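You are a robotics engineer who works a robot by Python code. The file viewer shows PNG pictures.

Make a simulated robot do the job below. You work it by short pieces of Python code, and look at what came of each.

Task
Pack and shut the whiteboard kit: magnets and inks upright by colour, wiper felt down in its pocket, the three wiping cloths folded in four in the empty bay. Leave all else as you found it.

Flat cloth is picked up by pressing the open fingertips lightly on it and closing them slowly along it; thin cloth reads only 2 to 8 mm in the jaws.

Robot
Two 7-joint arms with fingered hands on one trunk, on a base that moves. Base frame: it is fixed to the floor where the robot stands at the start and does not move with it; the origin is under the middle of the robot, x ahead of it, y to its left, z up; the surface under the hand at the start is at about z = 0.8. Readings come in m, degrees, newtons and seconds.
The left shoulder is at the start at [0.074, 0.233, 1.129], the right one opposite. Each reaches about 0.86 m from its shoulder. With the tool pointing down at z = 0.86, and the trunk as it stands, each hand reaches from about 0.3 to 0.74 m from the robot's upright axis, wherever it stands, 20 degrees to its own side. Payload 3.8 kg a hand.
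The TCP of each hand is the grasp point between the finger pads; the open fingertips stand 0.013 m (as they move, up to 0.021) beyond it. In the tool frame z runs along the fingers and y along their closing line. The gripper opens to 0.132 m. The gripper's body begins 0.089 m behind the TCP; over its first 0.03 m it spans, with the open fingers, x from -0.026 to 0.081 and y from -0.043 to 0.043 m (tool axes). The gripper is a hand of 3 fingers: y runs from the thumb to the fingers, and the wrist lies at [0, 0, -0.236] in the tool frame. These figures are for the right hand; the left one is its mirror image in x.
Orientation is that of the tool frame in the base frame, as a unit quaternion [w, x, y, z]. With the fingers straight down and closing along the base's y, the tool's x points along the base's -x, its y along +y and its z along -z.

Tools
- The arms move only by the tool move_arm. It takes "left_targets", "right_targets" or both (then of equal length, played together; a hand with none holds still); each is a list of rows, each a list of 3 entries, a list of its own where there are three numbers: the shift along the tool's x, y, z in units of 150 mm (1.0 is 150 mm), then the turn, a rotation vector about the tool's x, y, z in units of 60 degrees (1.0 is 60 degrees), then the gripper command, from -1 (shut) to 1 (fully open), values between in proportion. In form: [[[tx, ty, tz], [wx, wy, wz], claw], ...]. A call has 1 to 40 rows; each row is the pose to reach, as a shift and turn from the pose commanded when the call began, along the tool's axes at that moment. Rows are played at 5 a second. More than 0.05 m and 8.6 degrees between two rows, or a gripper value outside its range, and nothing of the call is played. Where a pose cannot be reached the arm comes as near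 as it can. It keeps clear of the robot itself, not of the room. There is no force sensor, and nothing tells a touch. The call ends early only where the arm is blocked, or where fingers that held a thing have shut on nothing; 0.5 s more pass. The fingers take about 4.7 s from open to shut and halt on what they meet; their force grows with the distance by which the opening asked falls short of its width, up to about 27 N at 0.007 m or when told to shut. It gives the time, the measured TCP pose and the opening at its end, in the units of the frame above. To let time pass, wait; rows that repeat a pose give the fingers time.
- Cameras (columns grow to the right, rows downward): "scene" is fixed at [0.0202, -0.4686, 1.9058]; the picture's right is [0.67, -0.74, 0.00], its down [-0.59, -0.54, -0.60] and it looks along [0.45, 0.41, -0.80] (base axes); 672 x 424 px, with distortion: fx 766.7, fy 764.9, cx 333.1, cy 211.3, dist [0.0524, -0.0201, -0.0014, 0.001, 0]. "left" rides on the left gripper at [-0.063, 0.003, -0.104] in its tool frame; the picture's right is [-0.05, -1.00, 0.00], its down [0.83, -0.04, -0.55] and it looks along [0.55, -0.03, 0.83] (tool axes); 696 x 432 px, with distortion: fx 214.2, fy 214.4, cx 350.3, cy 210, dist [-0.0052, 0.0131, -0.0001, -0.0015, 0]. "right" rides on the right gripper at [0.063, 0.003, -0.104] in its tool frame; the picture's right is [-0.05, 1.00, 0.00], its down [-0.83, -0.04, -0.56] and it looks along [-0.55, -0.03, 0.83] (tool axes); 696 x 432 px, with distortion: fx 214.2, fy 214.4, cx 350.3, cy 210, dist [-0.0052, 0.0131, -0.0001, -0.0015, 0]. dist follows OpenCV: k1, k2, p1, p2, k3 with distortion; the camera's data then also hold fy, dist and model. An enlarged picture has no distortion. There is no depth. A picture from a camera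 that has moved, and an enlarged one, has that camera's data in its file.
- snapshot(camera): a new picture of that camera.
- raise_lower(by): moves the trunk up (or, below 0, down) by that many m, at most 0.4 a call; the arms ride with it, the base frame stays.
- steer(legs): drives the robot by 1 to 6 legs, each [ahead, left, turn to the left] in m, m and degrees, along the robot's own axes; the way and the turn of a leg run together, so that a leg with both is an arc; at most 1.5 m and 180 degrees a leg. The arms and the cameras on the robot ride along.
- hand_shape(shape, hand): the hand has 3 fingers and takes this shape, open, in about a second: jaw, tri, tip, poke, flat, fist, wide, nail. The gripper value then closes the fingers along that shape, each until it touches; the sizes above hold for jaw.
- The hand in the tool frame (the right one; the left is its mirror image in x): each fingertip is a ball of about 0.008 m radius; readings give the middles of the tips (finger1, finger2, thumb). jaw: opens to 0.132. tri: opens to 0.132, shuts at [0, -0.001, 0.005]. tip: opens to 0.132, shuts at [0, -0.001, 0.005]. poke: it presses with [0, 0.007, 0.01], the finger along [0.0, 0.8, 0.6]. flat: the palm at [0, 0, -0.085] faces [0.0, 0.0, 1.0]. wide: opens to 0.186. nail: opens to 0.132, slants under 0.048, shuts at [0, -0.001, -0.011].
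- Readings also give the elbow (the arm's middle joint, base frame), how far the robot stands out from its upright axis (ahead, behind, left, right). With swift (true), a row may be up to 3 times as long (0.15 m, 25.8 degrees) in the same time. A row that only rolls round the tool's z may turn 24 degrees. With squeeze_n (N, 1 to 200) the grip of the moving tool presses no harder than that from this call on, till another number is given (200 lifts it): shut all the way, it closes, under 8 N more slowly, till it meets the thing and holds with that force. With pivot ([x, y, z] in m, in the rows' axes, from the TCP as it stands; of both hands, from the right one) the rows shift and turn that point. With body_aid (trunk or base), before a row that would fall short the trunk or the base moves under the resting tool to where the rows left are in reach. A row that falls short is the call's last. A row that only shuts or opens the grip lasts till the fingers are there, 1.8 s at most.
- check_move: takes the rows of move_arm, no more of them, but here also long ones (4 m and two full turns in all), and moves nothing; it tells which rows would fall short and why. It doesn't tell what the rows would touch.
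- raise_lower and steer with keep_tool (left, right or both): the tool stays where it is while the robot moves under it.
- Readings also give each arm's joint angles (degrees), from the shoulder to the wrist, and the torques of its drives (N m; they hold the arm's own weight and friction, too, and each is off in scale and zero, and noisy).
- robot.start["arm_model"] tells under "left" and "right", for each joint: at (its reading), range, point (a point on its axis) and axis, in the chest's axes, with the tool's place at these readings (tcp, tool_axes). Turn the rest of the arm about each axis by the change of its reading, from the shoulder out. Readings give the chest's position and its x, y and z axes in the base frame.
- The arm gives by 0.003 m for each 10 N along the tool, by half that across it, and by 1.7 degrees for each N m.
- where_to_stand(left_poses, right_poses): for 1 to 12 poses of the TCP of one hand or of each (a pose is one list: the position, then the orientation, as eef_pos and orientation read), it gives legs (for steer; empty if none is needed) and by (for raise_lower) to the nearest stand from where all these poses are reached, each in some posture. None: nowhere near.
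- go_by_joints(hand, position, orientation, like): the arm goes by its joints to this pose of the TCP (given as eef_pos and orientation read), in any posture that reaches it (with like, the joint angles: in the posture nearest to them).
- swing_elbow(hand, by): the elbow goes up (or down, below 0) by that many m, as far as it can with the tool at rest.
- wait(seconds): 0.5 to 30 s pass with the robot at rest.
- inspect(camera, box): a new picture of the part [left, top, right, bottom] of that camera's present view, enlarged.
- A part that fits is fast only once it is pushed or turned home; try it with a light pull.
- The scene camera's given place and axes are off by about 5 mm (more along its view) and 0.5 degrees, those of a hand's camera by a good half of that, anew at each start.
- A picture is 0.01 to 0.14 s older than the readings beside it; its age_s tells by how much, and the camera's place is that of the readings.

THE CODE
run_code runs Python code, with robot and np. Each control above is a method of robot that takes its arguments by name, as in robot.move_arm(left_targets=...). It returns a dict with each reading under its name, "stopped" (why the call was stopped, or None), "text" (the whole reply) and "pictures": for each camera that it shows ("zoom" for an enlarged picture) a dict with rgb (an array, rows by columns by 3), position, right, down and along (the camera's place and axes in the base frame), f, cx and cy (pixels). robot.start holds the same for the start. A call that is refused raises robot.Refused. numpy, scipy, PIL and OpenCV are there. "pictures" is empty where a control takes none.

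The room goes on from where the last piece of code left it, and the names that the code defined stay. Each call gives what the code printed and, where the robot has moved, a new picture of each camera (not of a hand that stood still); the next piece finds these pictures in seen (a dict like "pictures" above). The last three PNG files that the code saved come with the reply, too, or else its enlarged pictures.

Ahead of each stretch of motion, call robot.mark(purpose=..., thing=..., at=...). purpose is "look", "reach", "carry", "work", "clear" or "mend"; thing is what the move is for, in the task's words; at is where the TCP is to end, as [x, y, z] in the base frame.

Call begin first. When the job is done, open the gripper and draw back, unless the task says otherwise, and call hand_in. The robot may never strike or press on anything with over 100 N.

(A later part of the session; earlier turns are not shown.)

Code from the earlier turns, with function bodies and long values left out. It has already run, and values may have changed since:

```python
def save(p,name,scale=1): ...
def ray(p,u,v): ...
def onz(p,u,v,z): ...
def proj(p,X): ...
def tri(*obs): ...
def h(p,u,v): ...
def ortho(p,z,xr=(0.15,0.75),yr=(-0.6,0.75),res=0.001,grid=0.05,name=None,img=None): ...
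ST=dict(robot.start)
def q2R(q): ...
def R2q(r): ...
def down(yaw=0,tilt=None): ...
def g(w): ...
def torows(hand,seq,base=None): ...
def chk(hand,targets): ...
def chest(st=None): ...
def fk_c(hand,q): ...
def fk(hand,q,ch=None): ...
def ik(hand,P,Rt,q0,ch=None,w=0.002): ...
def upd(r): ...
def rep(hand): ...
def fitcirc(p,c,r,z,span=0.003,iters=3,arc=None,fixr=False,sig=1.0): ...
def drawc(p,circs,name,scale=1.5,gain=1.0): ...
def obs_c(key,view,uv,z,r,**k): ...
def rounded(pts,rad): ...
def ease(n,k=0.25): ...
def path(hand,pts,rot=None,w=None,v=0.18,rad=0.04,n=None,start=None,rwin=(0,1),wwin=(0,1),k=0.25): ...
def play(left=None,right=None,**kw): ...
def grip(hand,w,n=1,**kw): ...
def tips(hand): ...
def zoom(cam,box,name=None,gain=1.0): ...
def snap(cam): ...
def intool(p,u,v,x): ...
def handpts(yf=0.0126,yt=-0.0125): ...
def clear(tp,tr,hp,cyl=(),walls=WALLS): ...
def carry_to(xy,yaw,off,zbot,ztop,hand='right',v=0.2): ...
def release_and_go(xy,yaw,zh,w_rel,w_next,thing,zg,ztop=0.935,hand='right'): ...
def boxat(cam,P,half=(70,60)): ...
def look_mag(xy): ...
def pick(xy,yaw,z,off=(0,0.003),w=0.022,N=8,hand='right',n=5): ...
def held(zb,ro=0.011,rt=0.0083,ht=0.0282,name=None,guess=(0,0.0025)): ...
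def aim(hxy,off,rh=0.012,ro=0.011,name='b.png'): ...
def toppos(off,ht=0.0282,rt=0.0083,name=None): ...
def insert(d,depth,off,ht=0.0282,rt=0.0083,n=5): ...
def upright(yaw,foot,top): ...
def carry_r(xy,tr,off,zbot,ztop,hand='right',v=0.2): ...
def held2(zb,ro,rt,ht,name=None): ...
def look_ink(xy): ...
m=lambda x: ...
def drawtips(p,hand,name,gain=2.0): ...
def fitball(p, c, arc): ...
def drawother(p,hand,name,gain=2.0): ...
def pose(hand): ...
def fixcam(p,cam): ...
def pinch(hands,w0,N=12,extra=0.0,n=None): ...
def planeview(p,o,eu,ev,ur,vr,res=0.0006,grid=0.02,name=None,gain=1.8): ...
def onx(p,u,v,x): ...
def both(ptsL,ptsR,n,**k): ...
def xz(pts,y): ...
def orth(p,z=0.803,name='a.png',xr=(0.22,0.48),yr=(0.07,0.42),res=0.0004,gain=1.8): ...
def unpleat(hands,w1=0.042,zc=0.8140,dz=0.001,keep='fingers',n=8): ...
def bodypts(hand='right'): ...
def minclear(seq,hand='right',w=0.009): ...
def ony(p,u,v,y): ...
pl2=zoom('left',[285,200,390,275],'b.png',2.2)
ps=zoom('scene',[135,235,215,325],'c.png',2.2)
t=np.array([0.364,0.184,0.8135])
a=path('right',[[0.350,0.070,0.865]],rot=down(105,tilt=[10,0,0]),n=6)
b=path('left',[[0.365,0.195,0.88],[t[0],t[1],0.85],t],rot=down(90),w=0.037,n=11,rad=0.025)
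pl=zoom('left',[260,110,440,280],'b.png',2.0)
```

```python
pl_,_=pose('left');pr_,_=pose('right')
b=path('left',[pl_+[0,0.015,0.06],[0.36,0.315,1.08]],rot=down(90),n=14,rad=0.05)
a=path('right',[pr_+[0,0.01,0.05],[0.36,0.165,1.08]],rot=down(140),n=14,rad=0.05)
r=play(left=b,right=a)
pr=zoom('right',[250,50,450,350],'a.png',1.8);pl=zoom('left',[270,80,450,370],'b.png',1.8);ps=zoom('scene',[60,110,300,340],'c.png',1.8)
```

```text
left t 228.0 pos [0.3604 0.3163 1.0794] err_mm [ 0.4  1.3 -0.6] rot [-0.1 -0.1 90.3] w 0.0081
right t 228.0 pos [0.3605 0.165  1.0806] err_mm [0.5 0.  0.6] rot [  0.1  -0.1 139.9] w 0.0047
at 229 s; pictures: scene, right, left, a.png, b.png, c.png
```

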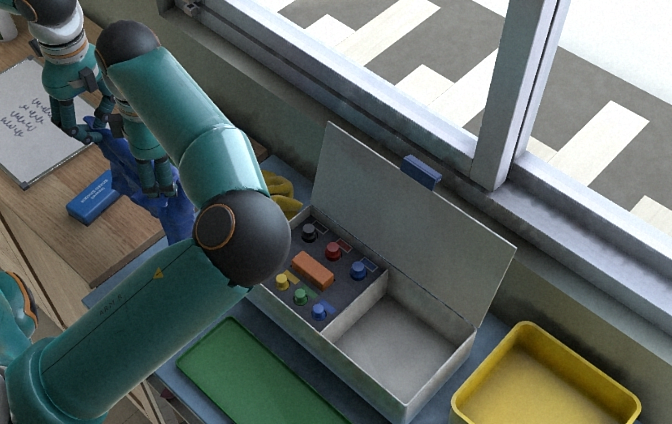

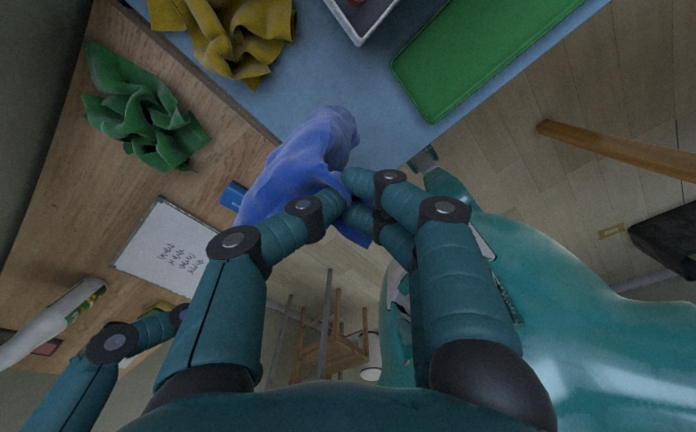

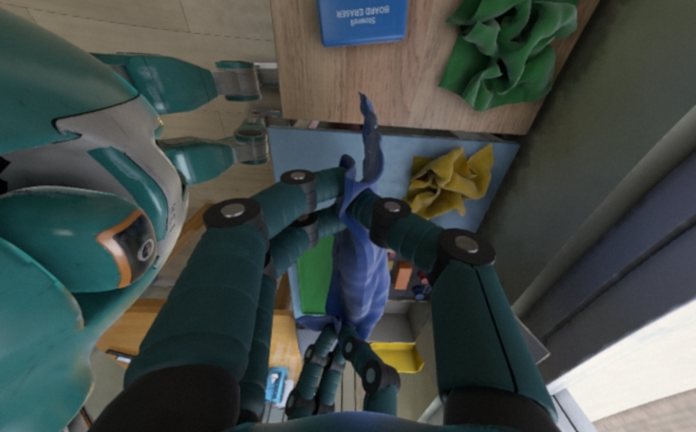

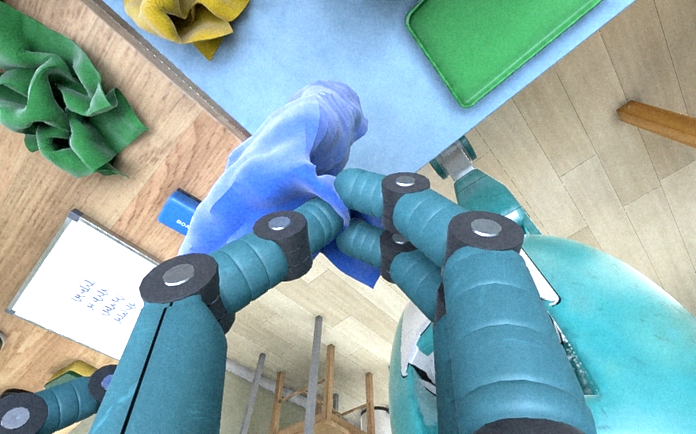

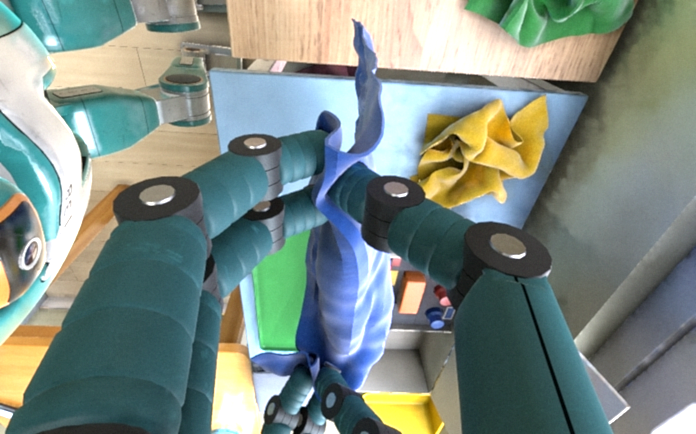

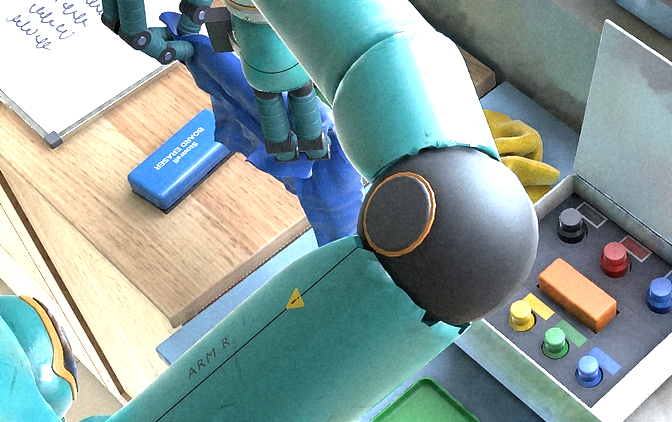

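```python
b=path('left',[[0.40,0.322,1.07]],n=10)
a=path('right',[[0.40,0.165,1.07]],rot=down(215),n=13)
r=play(left=b,right=a)
pr=zoom('right',[230,50,470,330],'a.png',1.8);pl=zoom('left',[270,80,450,370],'b.png',1.8);ps=zoom('scene',[60,110,300,340],'c.png',1.8)
```

```text
left t 233.3 pos [0.4001 0.3216 1.0692] err_mm [ 0.1 -0.4 -0.8] rot [-0.1 -0.1 90.3] w 0.008
right t 233.3 pos [0.4001 0.1651 1.0696] err_mm [ 0.1  0.1 -0.4] rot [   0.    -0.2 -145.1] w 0.0046
at 234 s; pictures: scene, right, left, a.png, b.png, c.png
```

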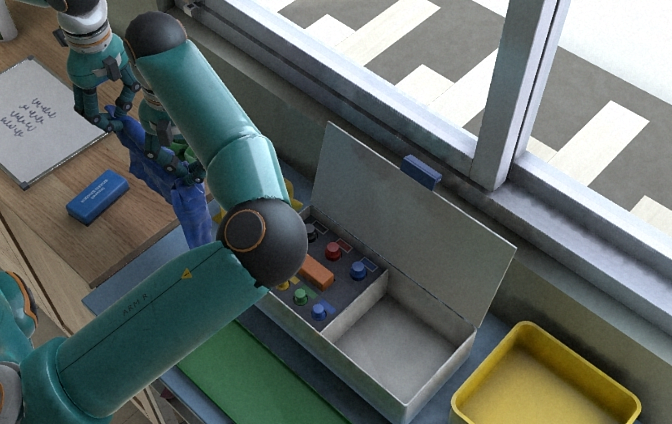

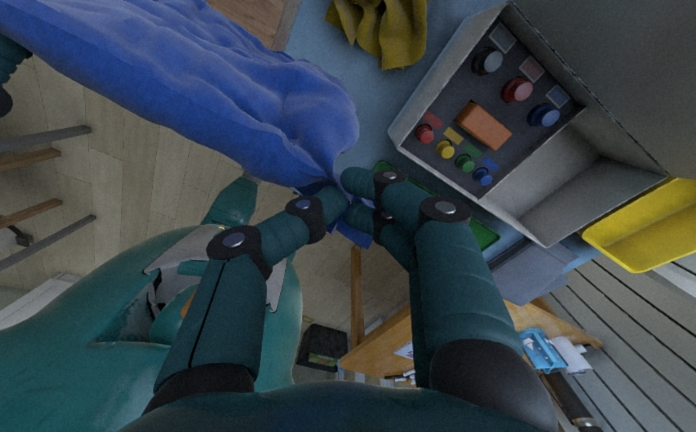

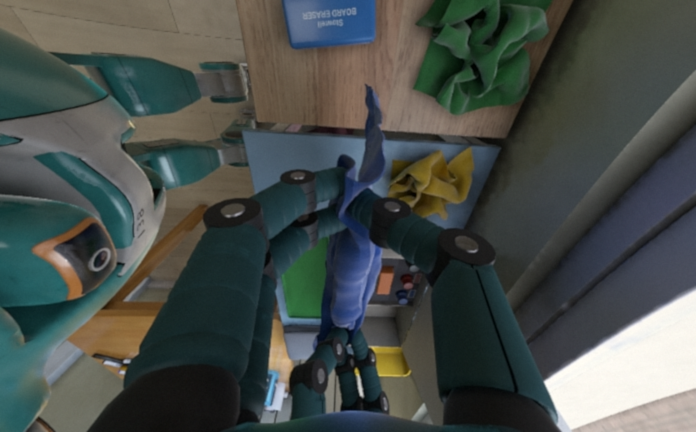

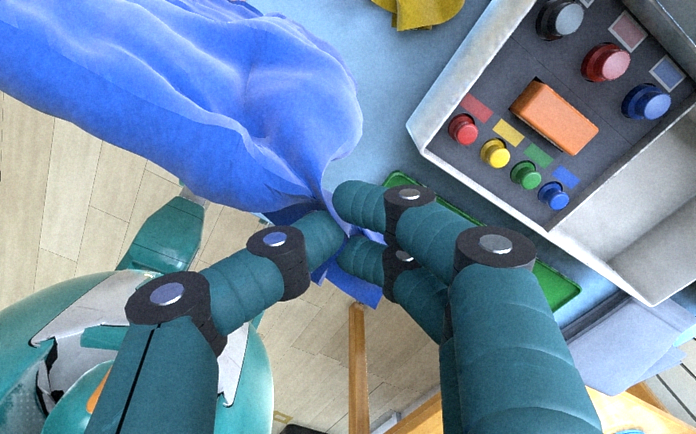

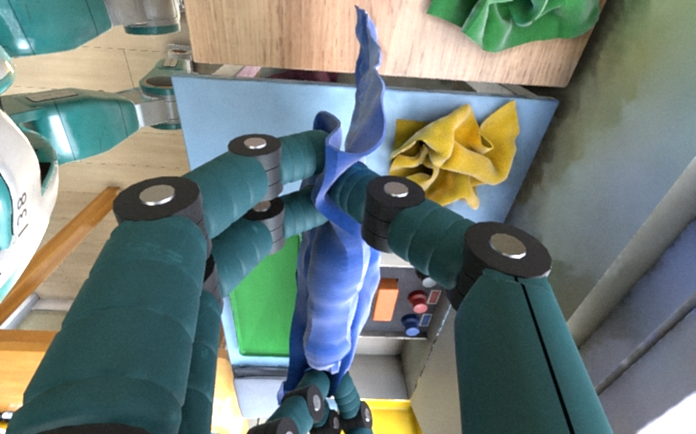

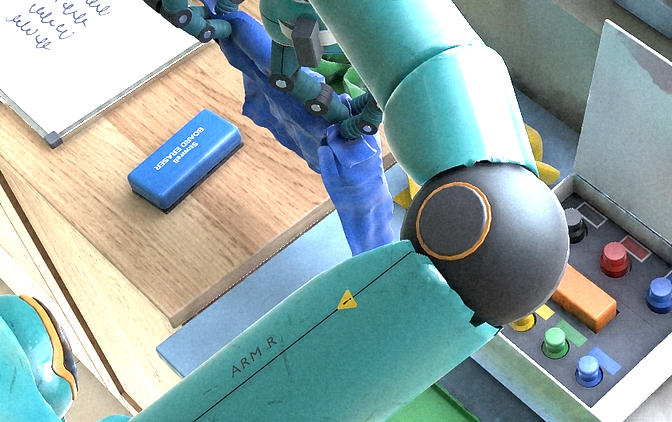

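```python
WL=[[0.255,0.335,1.05],[0.245,0.335,1.022],[0.435,0.335,0.850]]
WR=[[0.255,0.180,1.075],[0.245,0.180,1.047],[0.445,0.178,0.868]]
b=path('left',WL,n=24,rad=0.02,k=0.15);a=path('right',WR,n=24,rad=0.02,k=0.15)
print(robot.check_move(right_targets=torows('right',a),left_targets=torows('left',b))['text'][:300])
r=play(left=b,right=a)
pr=zoom('right',[60,0,470,330],'a.png',1.8);pl=zoom('left',[130,110,450,350],'b.png',1.8);ps=zoom('scene',[70,190,280,370],'c.png',1.8)
```

```text
every row is in reach
left fingertips at the last pose, as now bent (base frame): [[0.42, 0.347, 0.846], [0.421, 0.323, 0.846], [0.434, 0.335, 0.848]]
right fingertips at the last pose, as now bent (base frame): [[0.459, 0.179, 0.864], [0.438, 0.166, 0.864], [0.441, 0.183, 0.866]]
left t 238.8 pos [0.4336 0.3345 0.8502] err_mm [-1.4 -0.5  0.2] rot [ 0.1  0.3 90.1] w 0.008
right t 238.8 pos [0.4448 0.178  0.8677] err_mm [-0.2  0.  -0.3] rot [   0.    -0.3 -145. ] w 0.0046
at 239 s; pictures: scene, right, left, a.png, b.png, c.png
```

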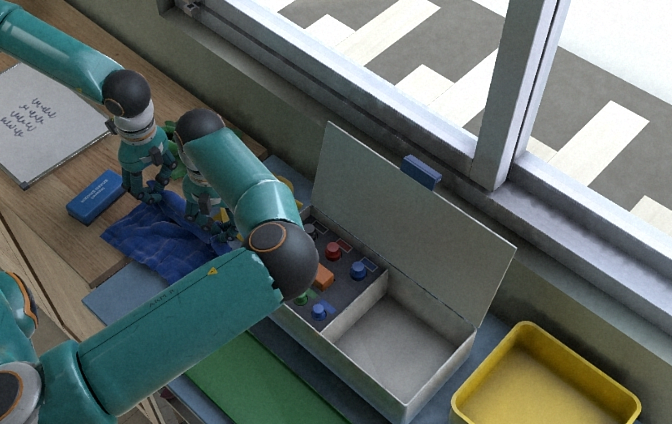

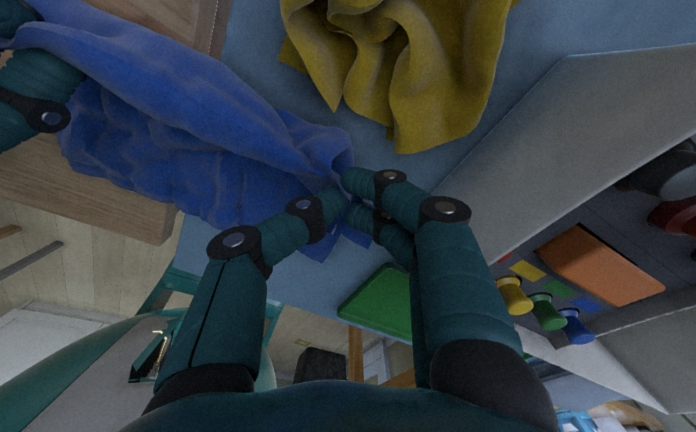

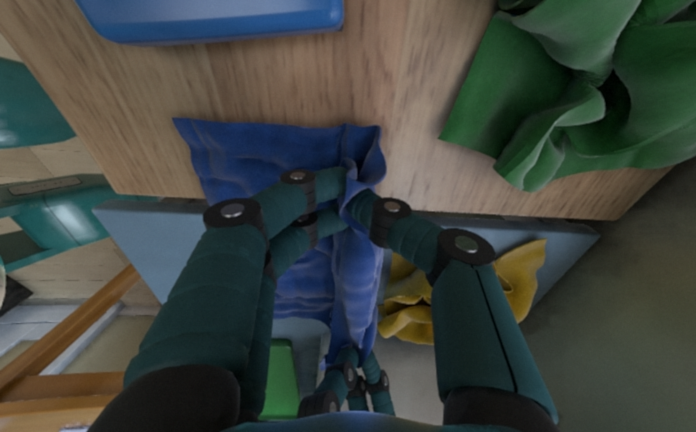

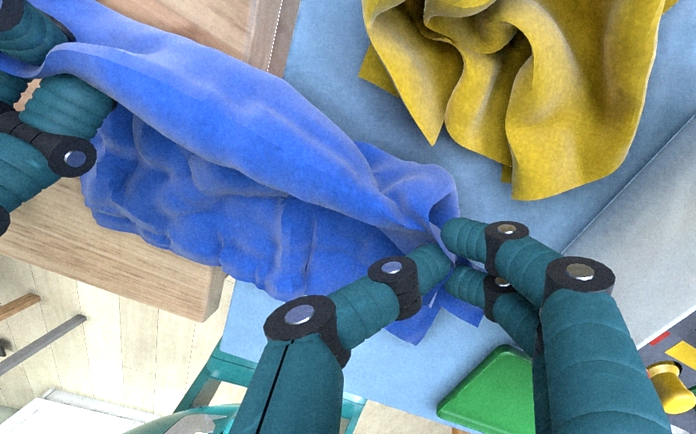

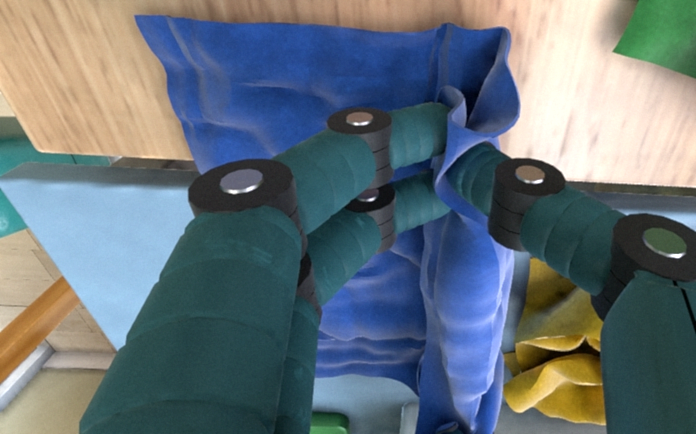

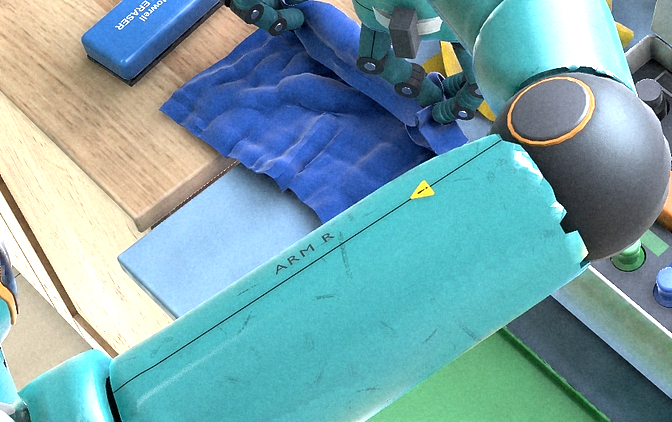

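```python
_=orth(pl,name='a.png',xr=(0.24,0.52));_=orth(pr,name='b.png',xr=(0.24,0.52));_=orth(ps,name='c.png',xr=(0.24,0.52))
```

```text
at 239 s; pictures: a.png, b.png, c.png
```

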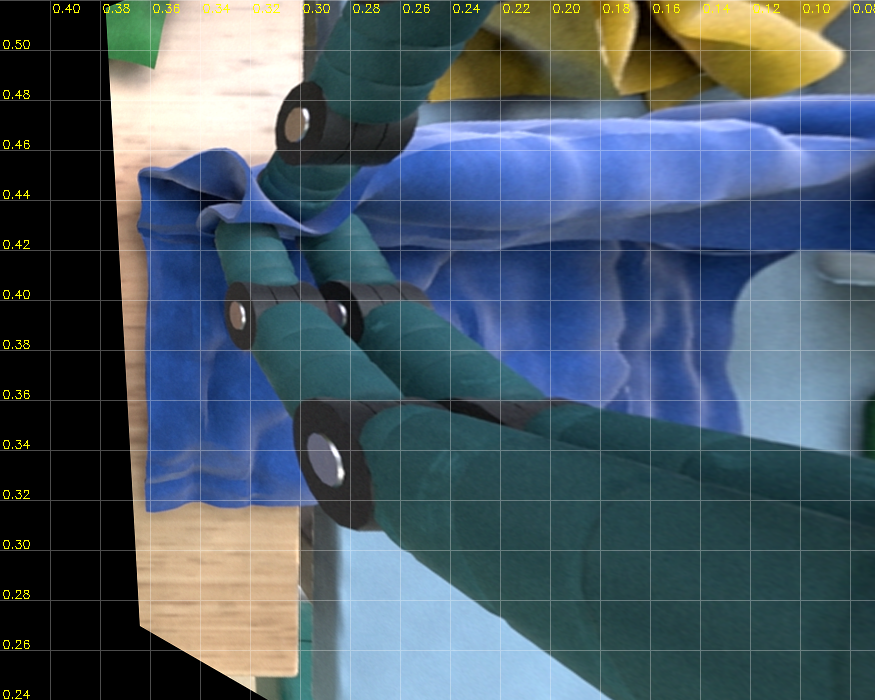

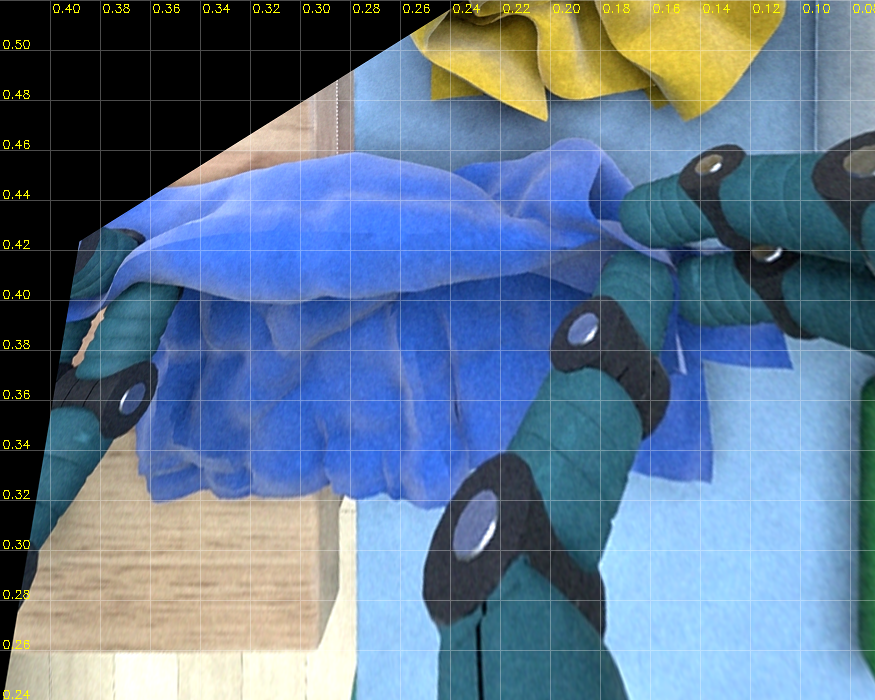

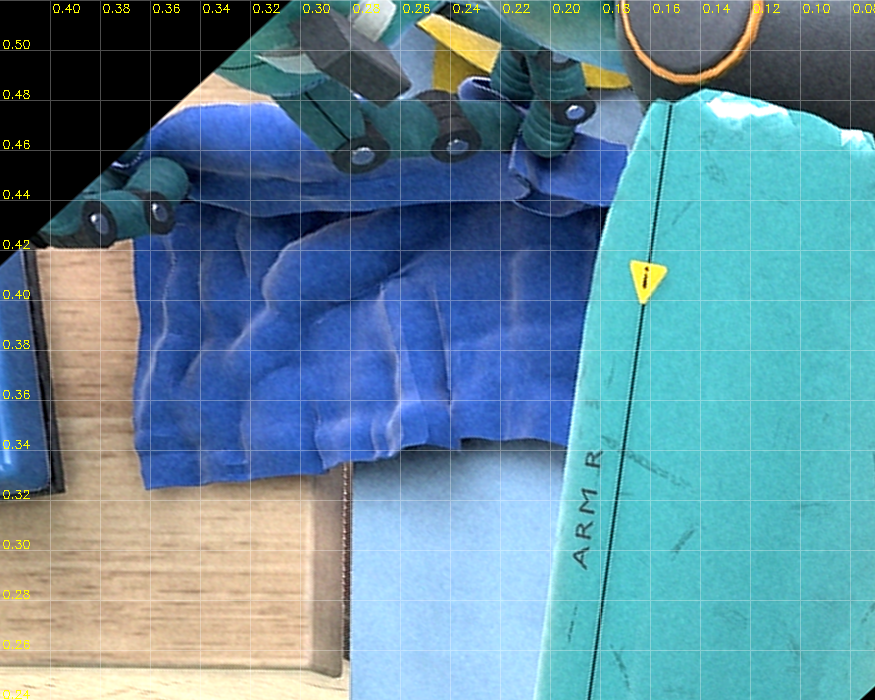

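```python
b=path('left',[[0.490,0.338,0.842]],n=7);a=path('right',[[0.520,0.182,0.858]],n=7)
for s_ in(a,b): s_+=[(s_[-1][0],s_[-1][1],g(w)) for w in(0.014,0.020,0.026,0.032)]
r=play(left=b,right=a)
robot.mark(purpose='reach',thing='blue wiping cloth',at=[0.44,0.245,0.813])
b=path('left',[[0.505,0.34,0.90],[0.44,0.345,0.91]],w=0.044,n=20,rad=0.03)
a=path('right',[[0.53,0.18,0.92],[0.44,0.15,0.91]],w=0.044,rot=down(90),n=24,rad=0.03,rwin=(0.15,1),k=0.15)
print(minclear(a,w=0.03))
r=play(left=b,right=a)
pr=zoom('right',[200,90,520,330]);pl=zoom('left',[180,90,500,330]);ps=zoom('scene',[70,160,300,370],'c.png',1.8)
_=orth(pl,name='a.png',xr=(0.28,0.58));_=orth(pr,name='b.png',xr=(0.28,0.58))
```

```text
left t 242.1 pos [0.49   0.3383 0.8417] err_mm [ 0.   0.3 -0.3] rot [-0.   0.1 90.2] w 0.0306
right t 242.1 pos [0.5195 0.1814 0.8584] err_mm [-0.5 -0.6  0.4] rot [   0.    -0.5 -145.1] w 0.0302
(np.float64(0.0306), 0, 24)
left t 247.2 pos [0.4402 0.3444 0.9101] err_mm [ 0.2 -0.6  0.1] rot [-0.   0.1 90.2] w 0.0404
right t 247.2 pos [0.441  0.1499 0.9096] err_mm [ 1.  -0.1 -0.4] rot [ 0.3 -0.1 90.2] w 0.0414
at 247 s; pictures: scene, right, left, c.png, a.png, b.png
```

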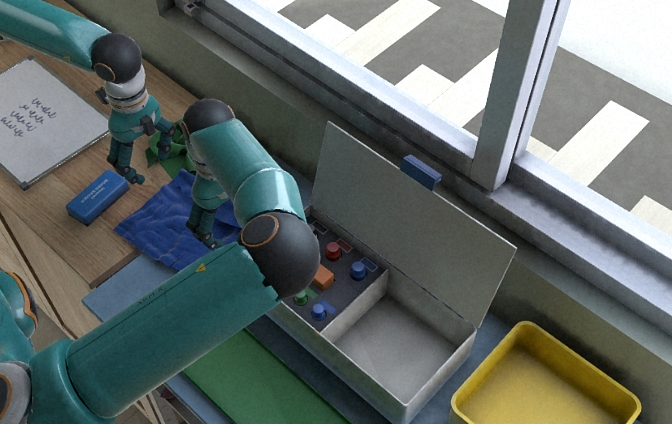

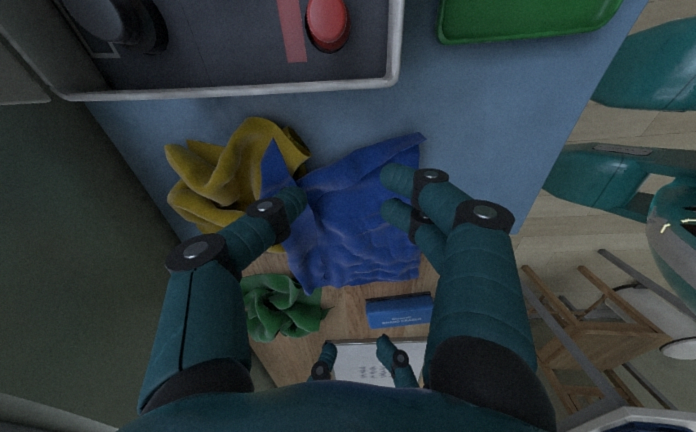

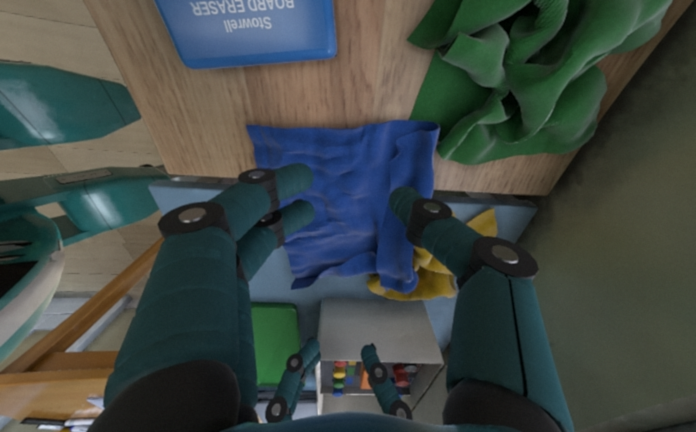

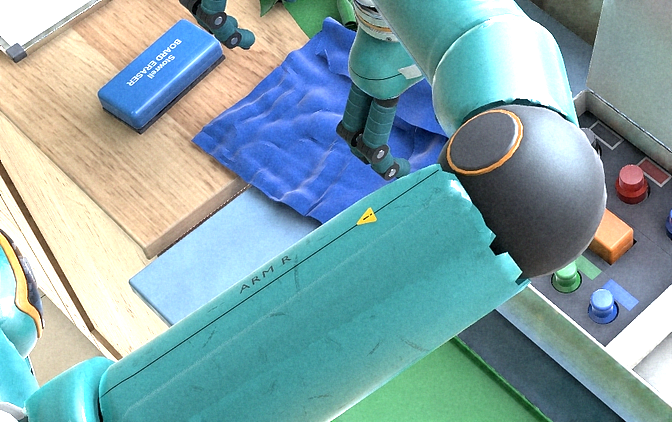

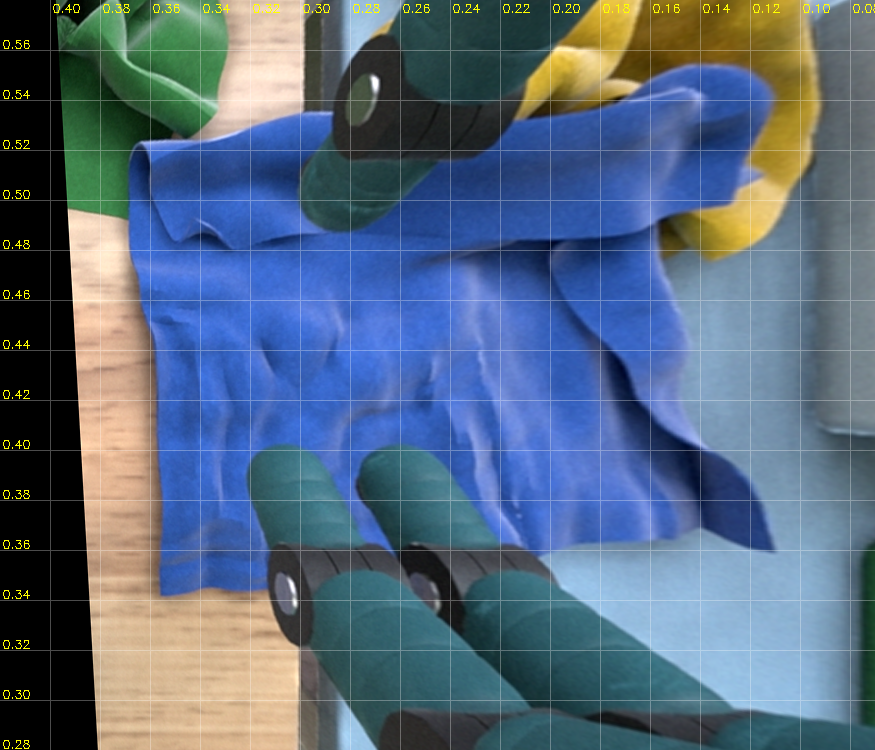

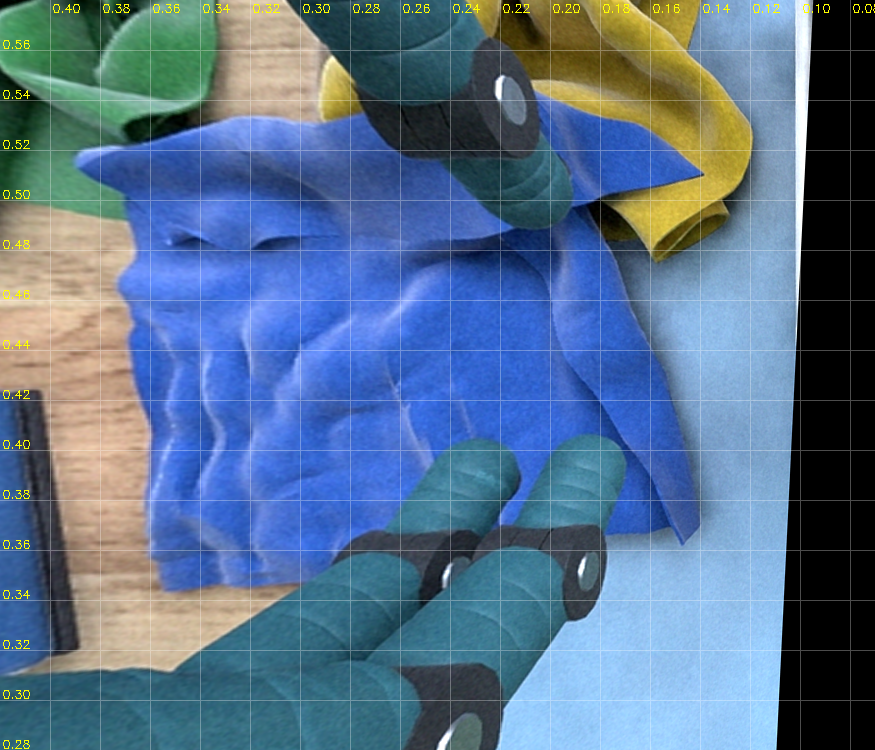

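```python
robot.mark(purpose='mend',thing='blue wiping cloth',at=[0.383,0.24,0.813])
tl=np.array([0.379,0.337,0.8115]);trr=np.array([0.388,0.149,0.8115])
b=path('left',[[tl[0],tl[1],0.87],tl],rot=down(90),w=0.037,n=16,rad=0.03)
a=path('right',[[trr[0],trr[1],0.89],[trr[0],trr[1],0.86]],rot=down(16),w=0.037,n=14,rad=0.02)
print(minclear(a+[(trr,down(16),0)],w=0.027))
r=play(left=b,right=a);print(ST['left_fingertips'],ST['left_joint torques'])
pr=zoom('right',[260,100,460,260],'a.png',2.2);pl=zoom('left',[260,110,440,280],'b.png',2.0)
_=orth(pr,name='c.png',xr=(0.33,0.50),yr=(0.09,0.24),res=0.00025,gain=2.2)
```

```text
(np.float64(-0.0008), 14, 15)
left t 250.6 pos [0.3781 0.3368 0.814 ] err_mm [-0.9 -0.2  2.5] rot [ 0.1  0.3 90.1] w 0.037
right t 250.6 pos [0.3872 0.1493 0.8598] err_mm [-0.8  0.3 -0.2] rot [ 0.1  0.  15.7] w 0.0364
[[-0.0117, 0.027, 0.0052], [0.0124, 0.0269, 0.0046], [-0.0005, -0.0291, 0.0048]] [10.84, 2.42, 4.19, -0.71, -0.36, -0.35, -0.02]
at 251 s; pictures: scene, right, left, a.png, b.png, c.png
```

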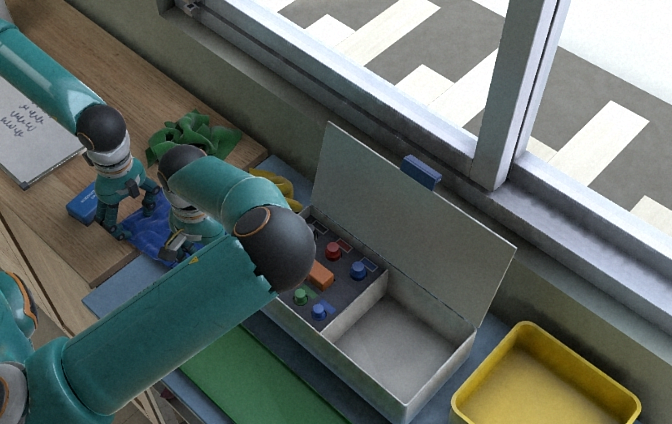

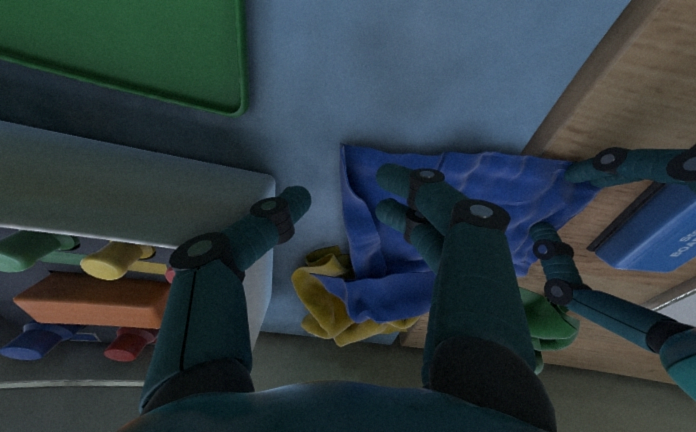

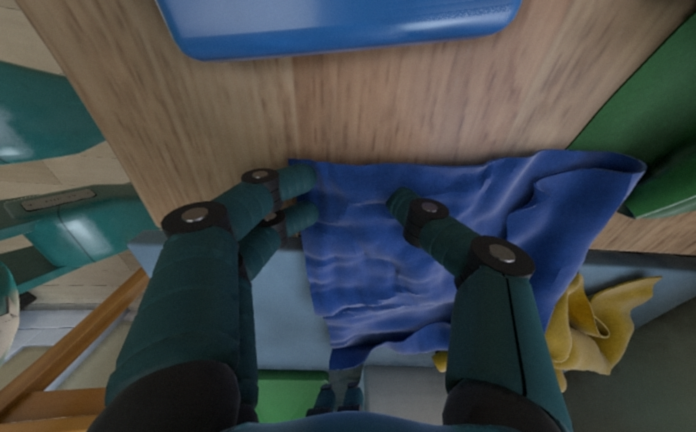

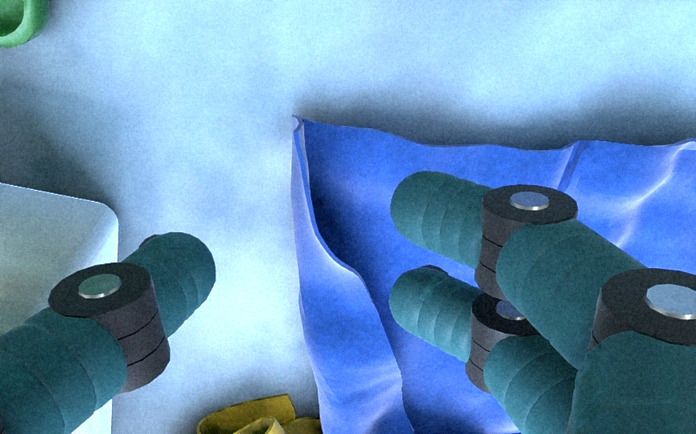

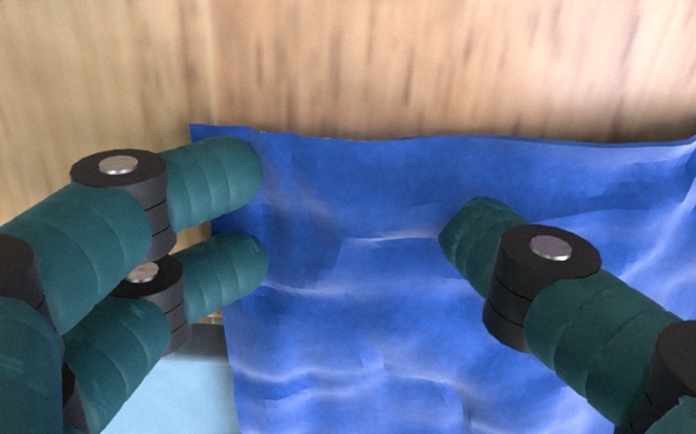

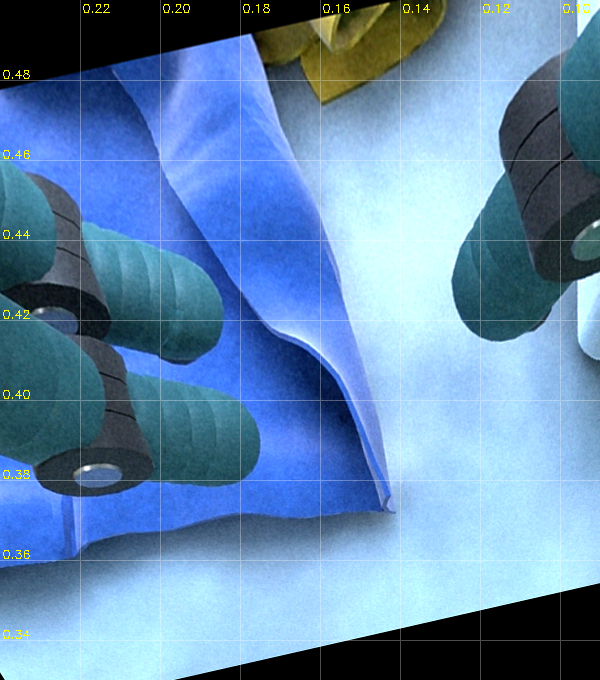

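```python
trr=np.array([0.389,0.155,0.8115])
a=path('right',[[trr[0],trr[1],0.84],trr],rot=down(10),w=0.035,n=6,rad=0.01);print(minclear(a,w=0.026))
r=play(right=a);print(ST['right_fingertips'],ST['right_joint torques'])
pr=zoom('right',[260,110,440,280],'c.png',2.2)
r=pinch(['left','right'],0.036,N=12,extra=0.001)
pr=zoom('right',[260,110,440,280],'a.png',2.2);pl=zoom('left',[260,110,440,280],'b.png',2.0)
```

```text
(np.float64(0.0033), 1, 6)
right t 252.1 pos [0.389  0.1561 0.8149] err_mm [0.  1.1 3.4] rot [ 0.1 -0.1 10.3] w 0.0341
[[0.012, 0.0244, 0.005], [-0.0115, 0.0244, 0.0055], [0.0001, -0.027, 0.0044]] [12.7, 3.65, 3.13, -0.64, -0.12, 0.05, -0.09]
left t 255.0 pos [0.3781 0.3367 0.8125] err_mm [ 0.3  0.  -0.1] rot [-0.1  0.3 90.1] w 0.0066
right t 255.0 pos [0.3891 0.1559 0.8132] err_mm [ 0.1 -0.2 -0.7] rot [-0.1 -0.1 10.3] w 0.0078
left [[-0.012, 0.0055, 0.003], [0.0124, 0.0052, 0.0034], [0.0002, -0.0036, 0.0001]] [12.34, 4.06, 4.47, 0.23, -0.04, 0.16, 0.07]
right [[0.0122, 0.0077, 0.0035], [-0.0118, 0.0084, 0.0033], [0.0001, -0.007, 0.0006]] [13.62, 3.73, 3.13, -0.3, -0.06, 0.09, -0.02]
at 255 s; pictures: scene, right, left, c.png, a.png, b.png
```

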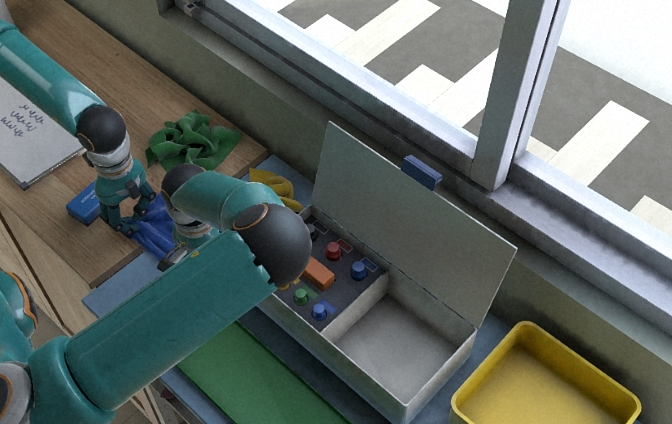

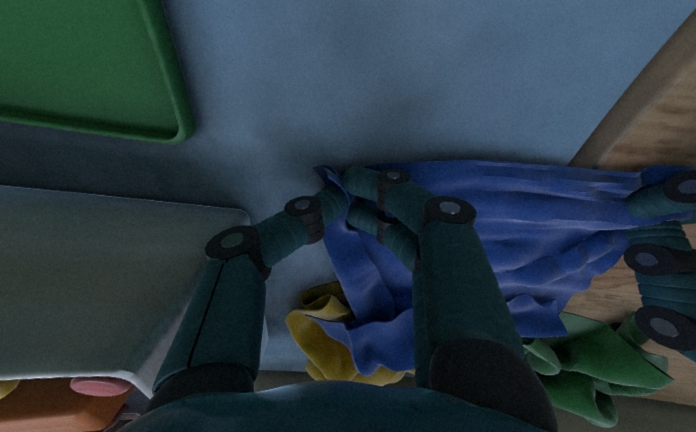

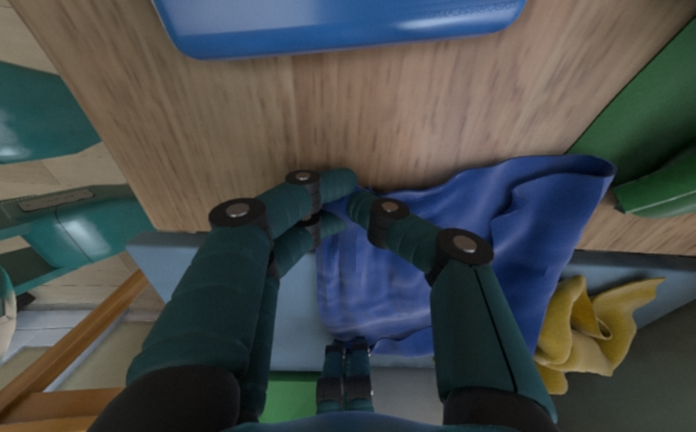

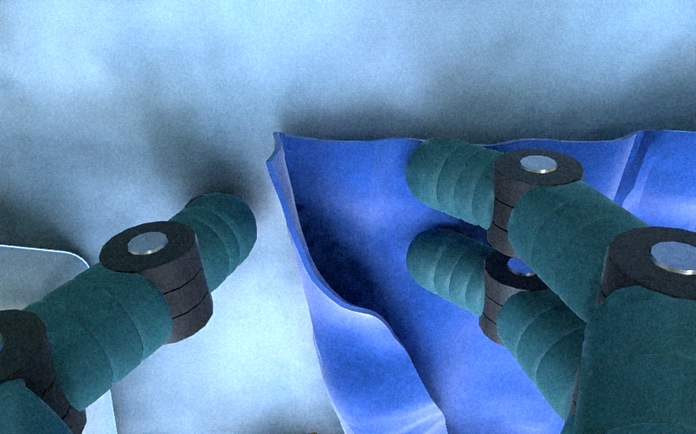

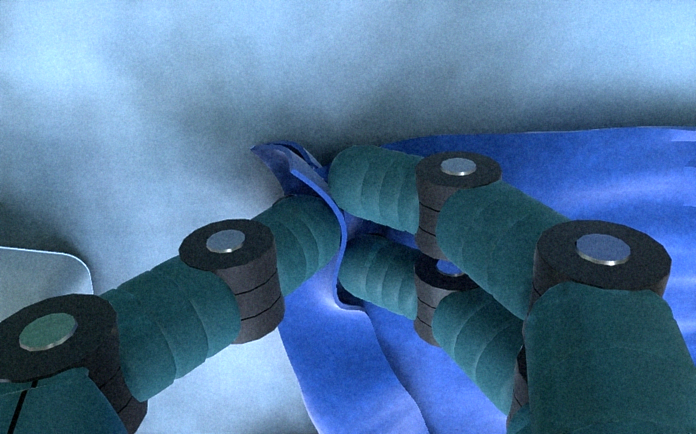

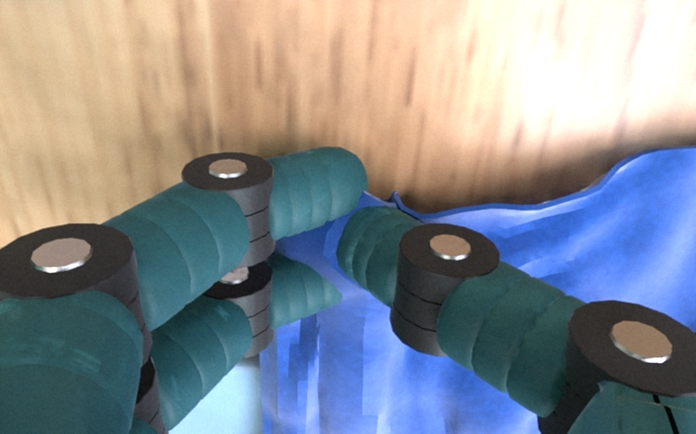

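```python
pl_,_=pose('left');pr_,_=pose('right')
r=both([pl_+[0,-0.004,0.035]],[pr_+[-0.003,0.012,0.045]],n=6)
print(ST['left_fingertips'],ST['right_fingertips'])
pr=zoom('right',[260,110,696,330],'a.png',2.2);pl=zoom('left',[260,110,440,280],'b.png',2.0)
```

```text
STOPPED: stopped in row 6 (left hand): the held thing left the tool; the commanded pose is now the measured one
left t 256.8 pos [0.3781 0.333  0.8457] err_mm [ 0.   0.3 -1.8] rot [-0.   0.1 90.2] w 0.0
right t 256.8 pos [0.3862 0.1665 0.8555] err_mm [ 0.1 -1.4 -2.7] rot [-0.2  0.  10.3] w 0.0038
[[-0.0121, 0.0055, 0.004], [0.0121, 0.0043, 0.0049], [-0.0002, -0.0041, 0.0018]] [[0.0116, 0.0061, 0.0023], [-0.0118, 0.0074, 0.0039], [-0.0002, -0.0036, 0.0012]]
at 257 s; pictures: scene, right, left, a.png, b.png
```

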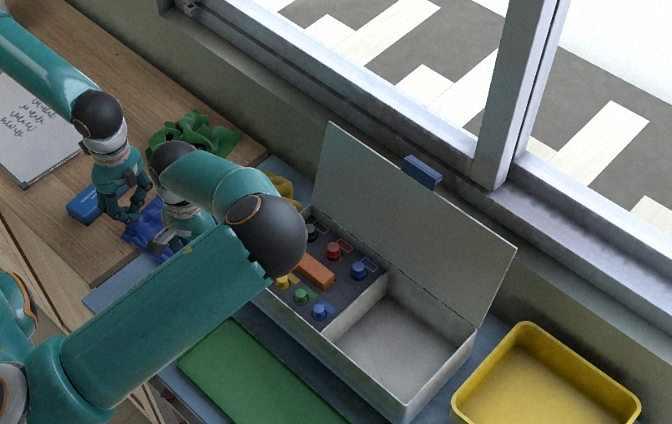

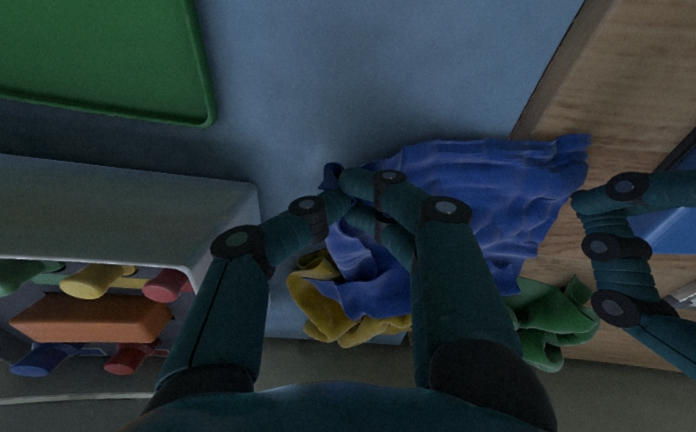

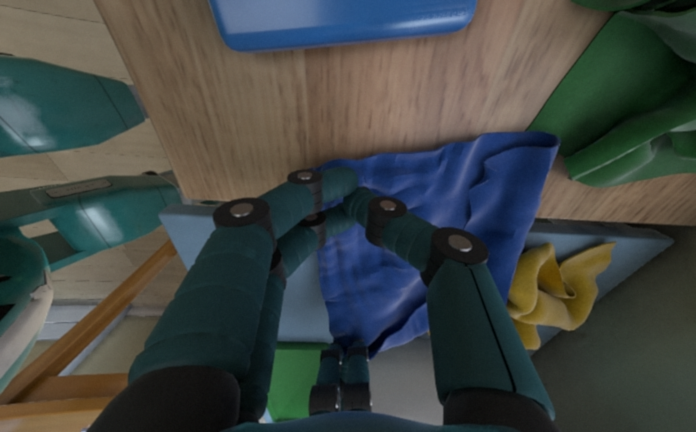

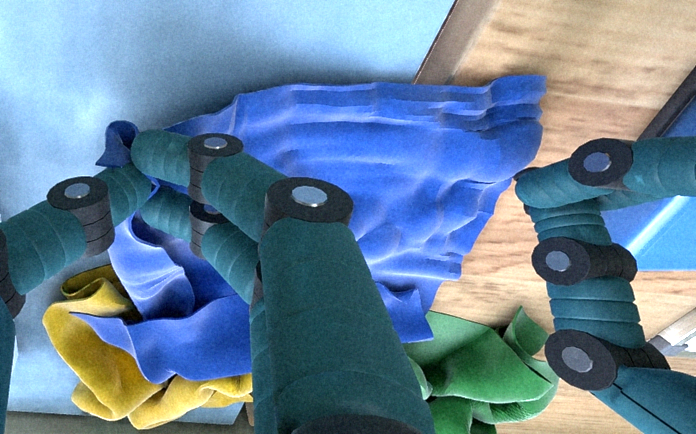

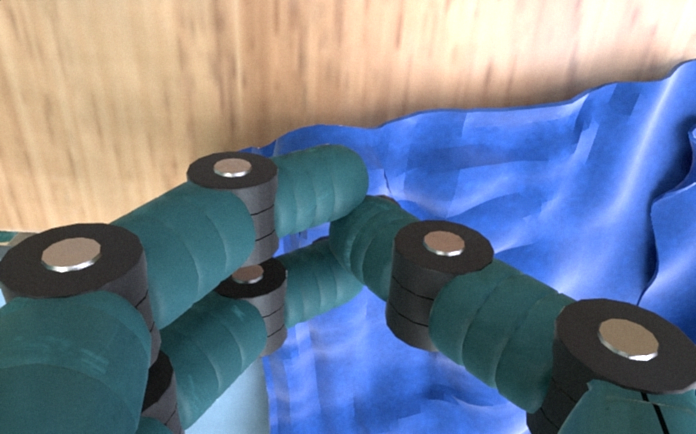

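```python
robot.mark(purpose='mend',thing='blue wiping cloth',at=[0.39,0.318,0.813])
r=play(left=path('left',[[0.390,0.320,0.845]],w=0.038,n=7))
pl=zoom('left',[270,110,470,270],'a.png',2.0)
_=orth(pl,name='b.png',xr=(0.33,0.48),yr=(0.22,0.37),res=0.00025,gain=2.0)
```

```text
left t 259.0 pos [0.3898 0.3201 0.8448] err_mm [-0.2  0.1 -0.2] rot [-0.   0.1 90.2] w 0.0381
at 259 s; pictures: scene, left, a.png, b.png
```

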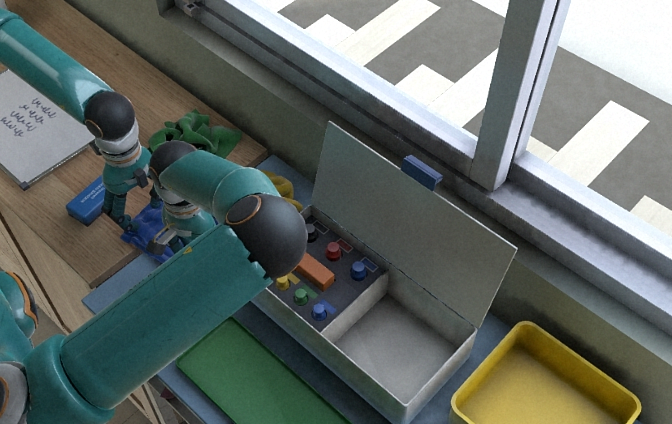

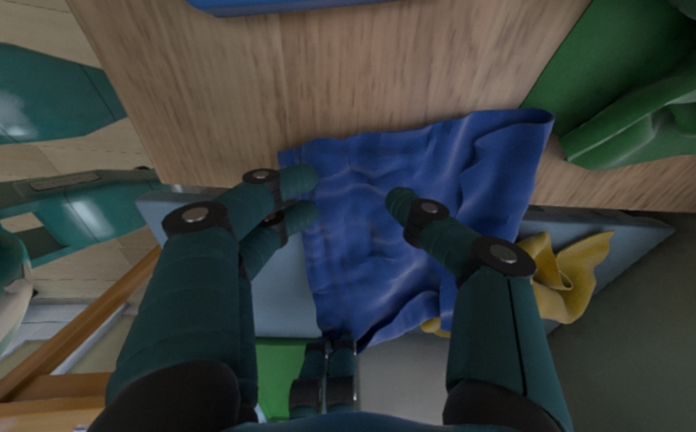

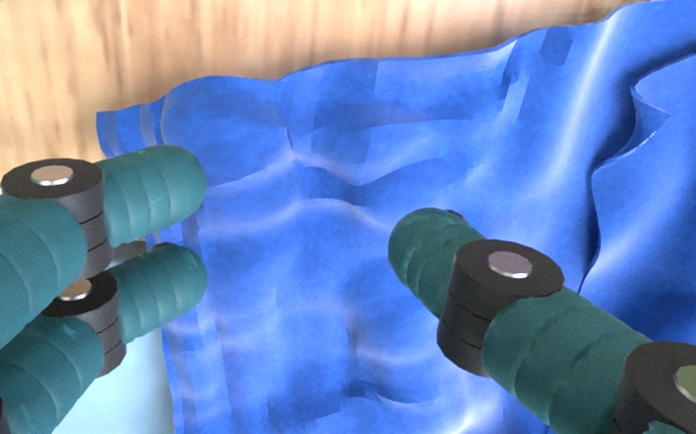

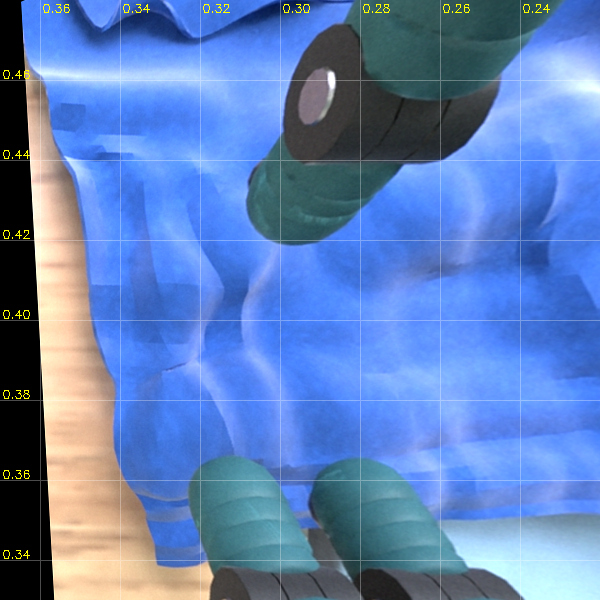

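```python
tl=np.array([0.383,0.3225,0.8110])
r=play(left=path('left',[[tl[0],tl[1],0.83],tl],rot=down(97),w=0.041,n=5,rad=0.008));print(ST['left_fingertips'],ST['left_joint torques'])
r=pinch('left',0.041,N=12,extra=0.001)
pl=zoom('left',[260,110,440,280],'b.png',2.0)
```

```text
left t 260.3 pos [0.3827 0.3224 0.8138] err_mm [-0.3 -0.1  2.8] rot [-0.   0.3 96.9] w 0.0412
[[-0.0124, 0.0277, 0.0051], [0.0114, 0.0281, 0.005], [0.0, -0.0298, 0.0047]] [11.26, 2.69, 4.65, -0.37, -0.19, -0.31, 0.05]
left t 262.9 pos [0.3834 0.3222 0.8119] err_mm [ 0.7 -0.2 -0.9] rot [-0.   0.1 96.9] w 0.0077
left [[-0.0123, 0.008, 0.0034], [0.0122, 0.0083, 0.0029], [-0.0002, -0.0058, 0.0011]] [12.66, 3.4, 4.67, -0.03, -0.04, -0.2, 0.02]
at 263 s; pictures: scene, left, b.png
```

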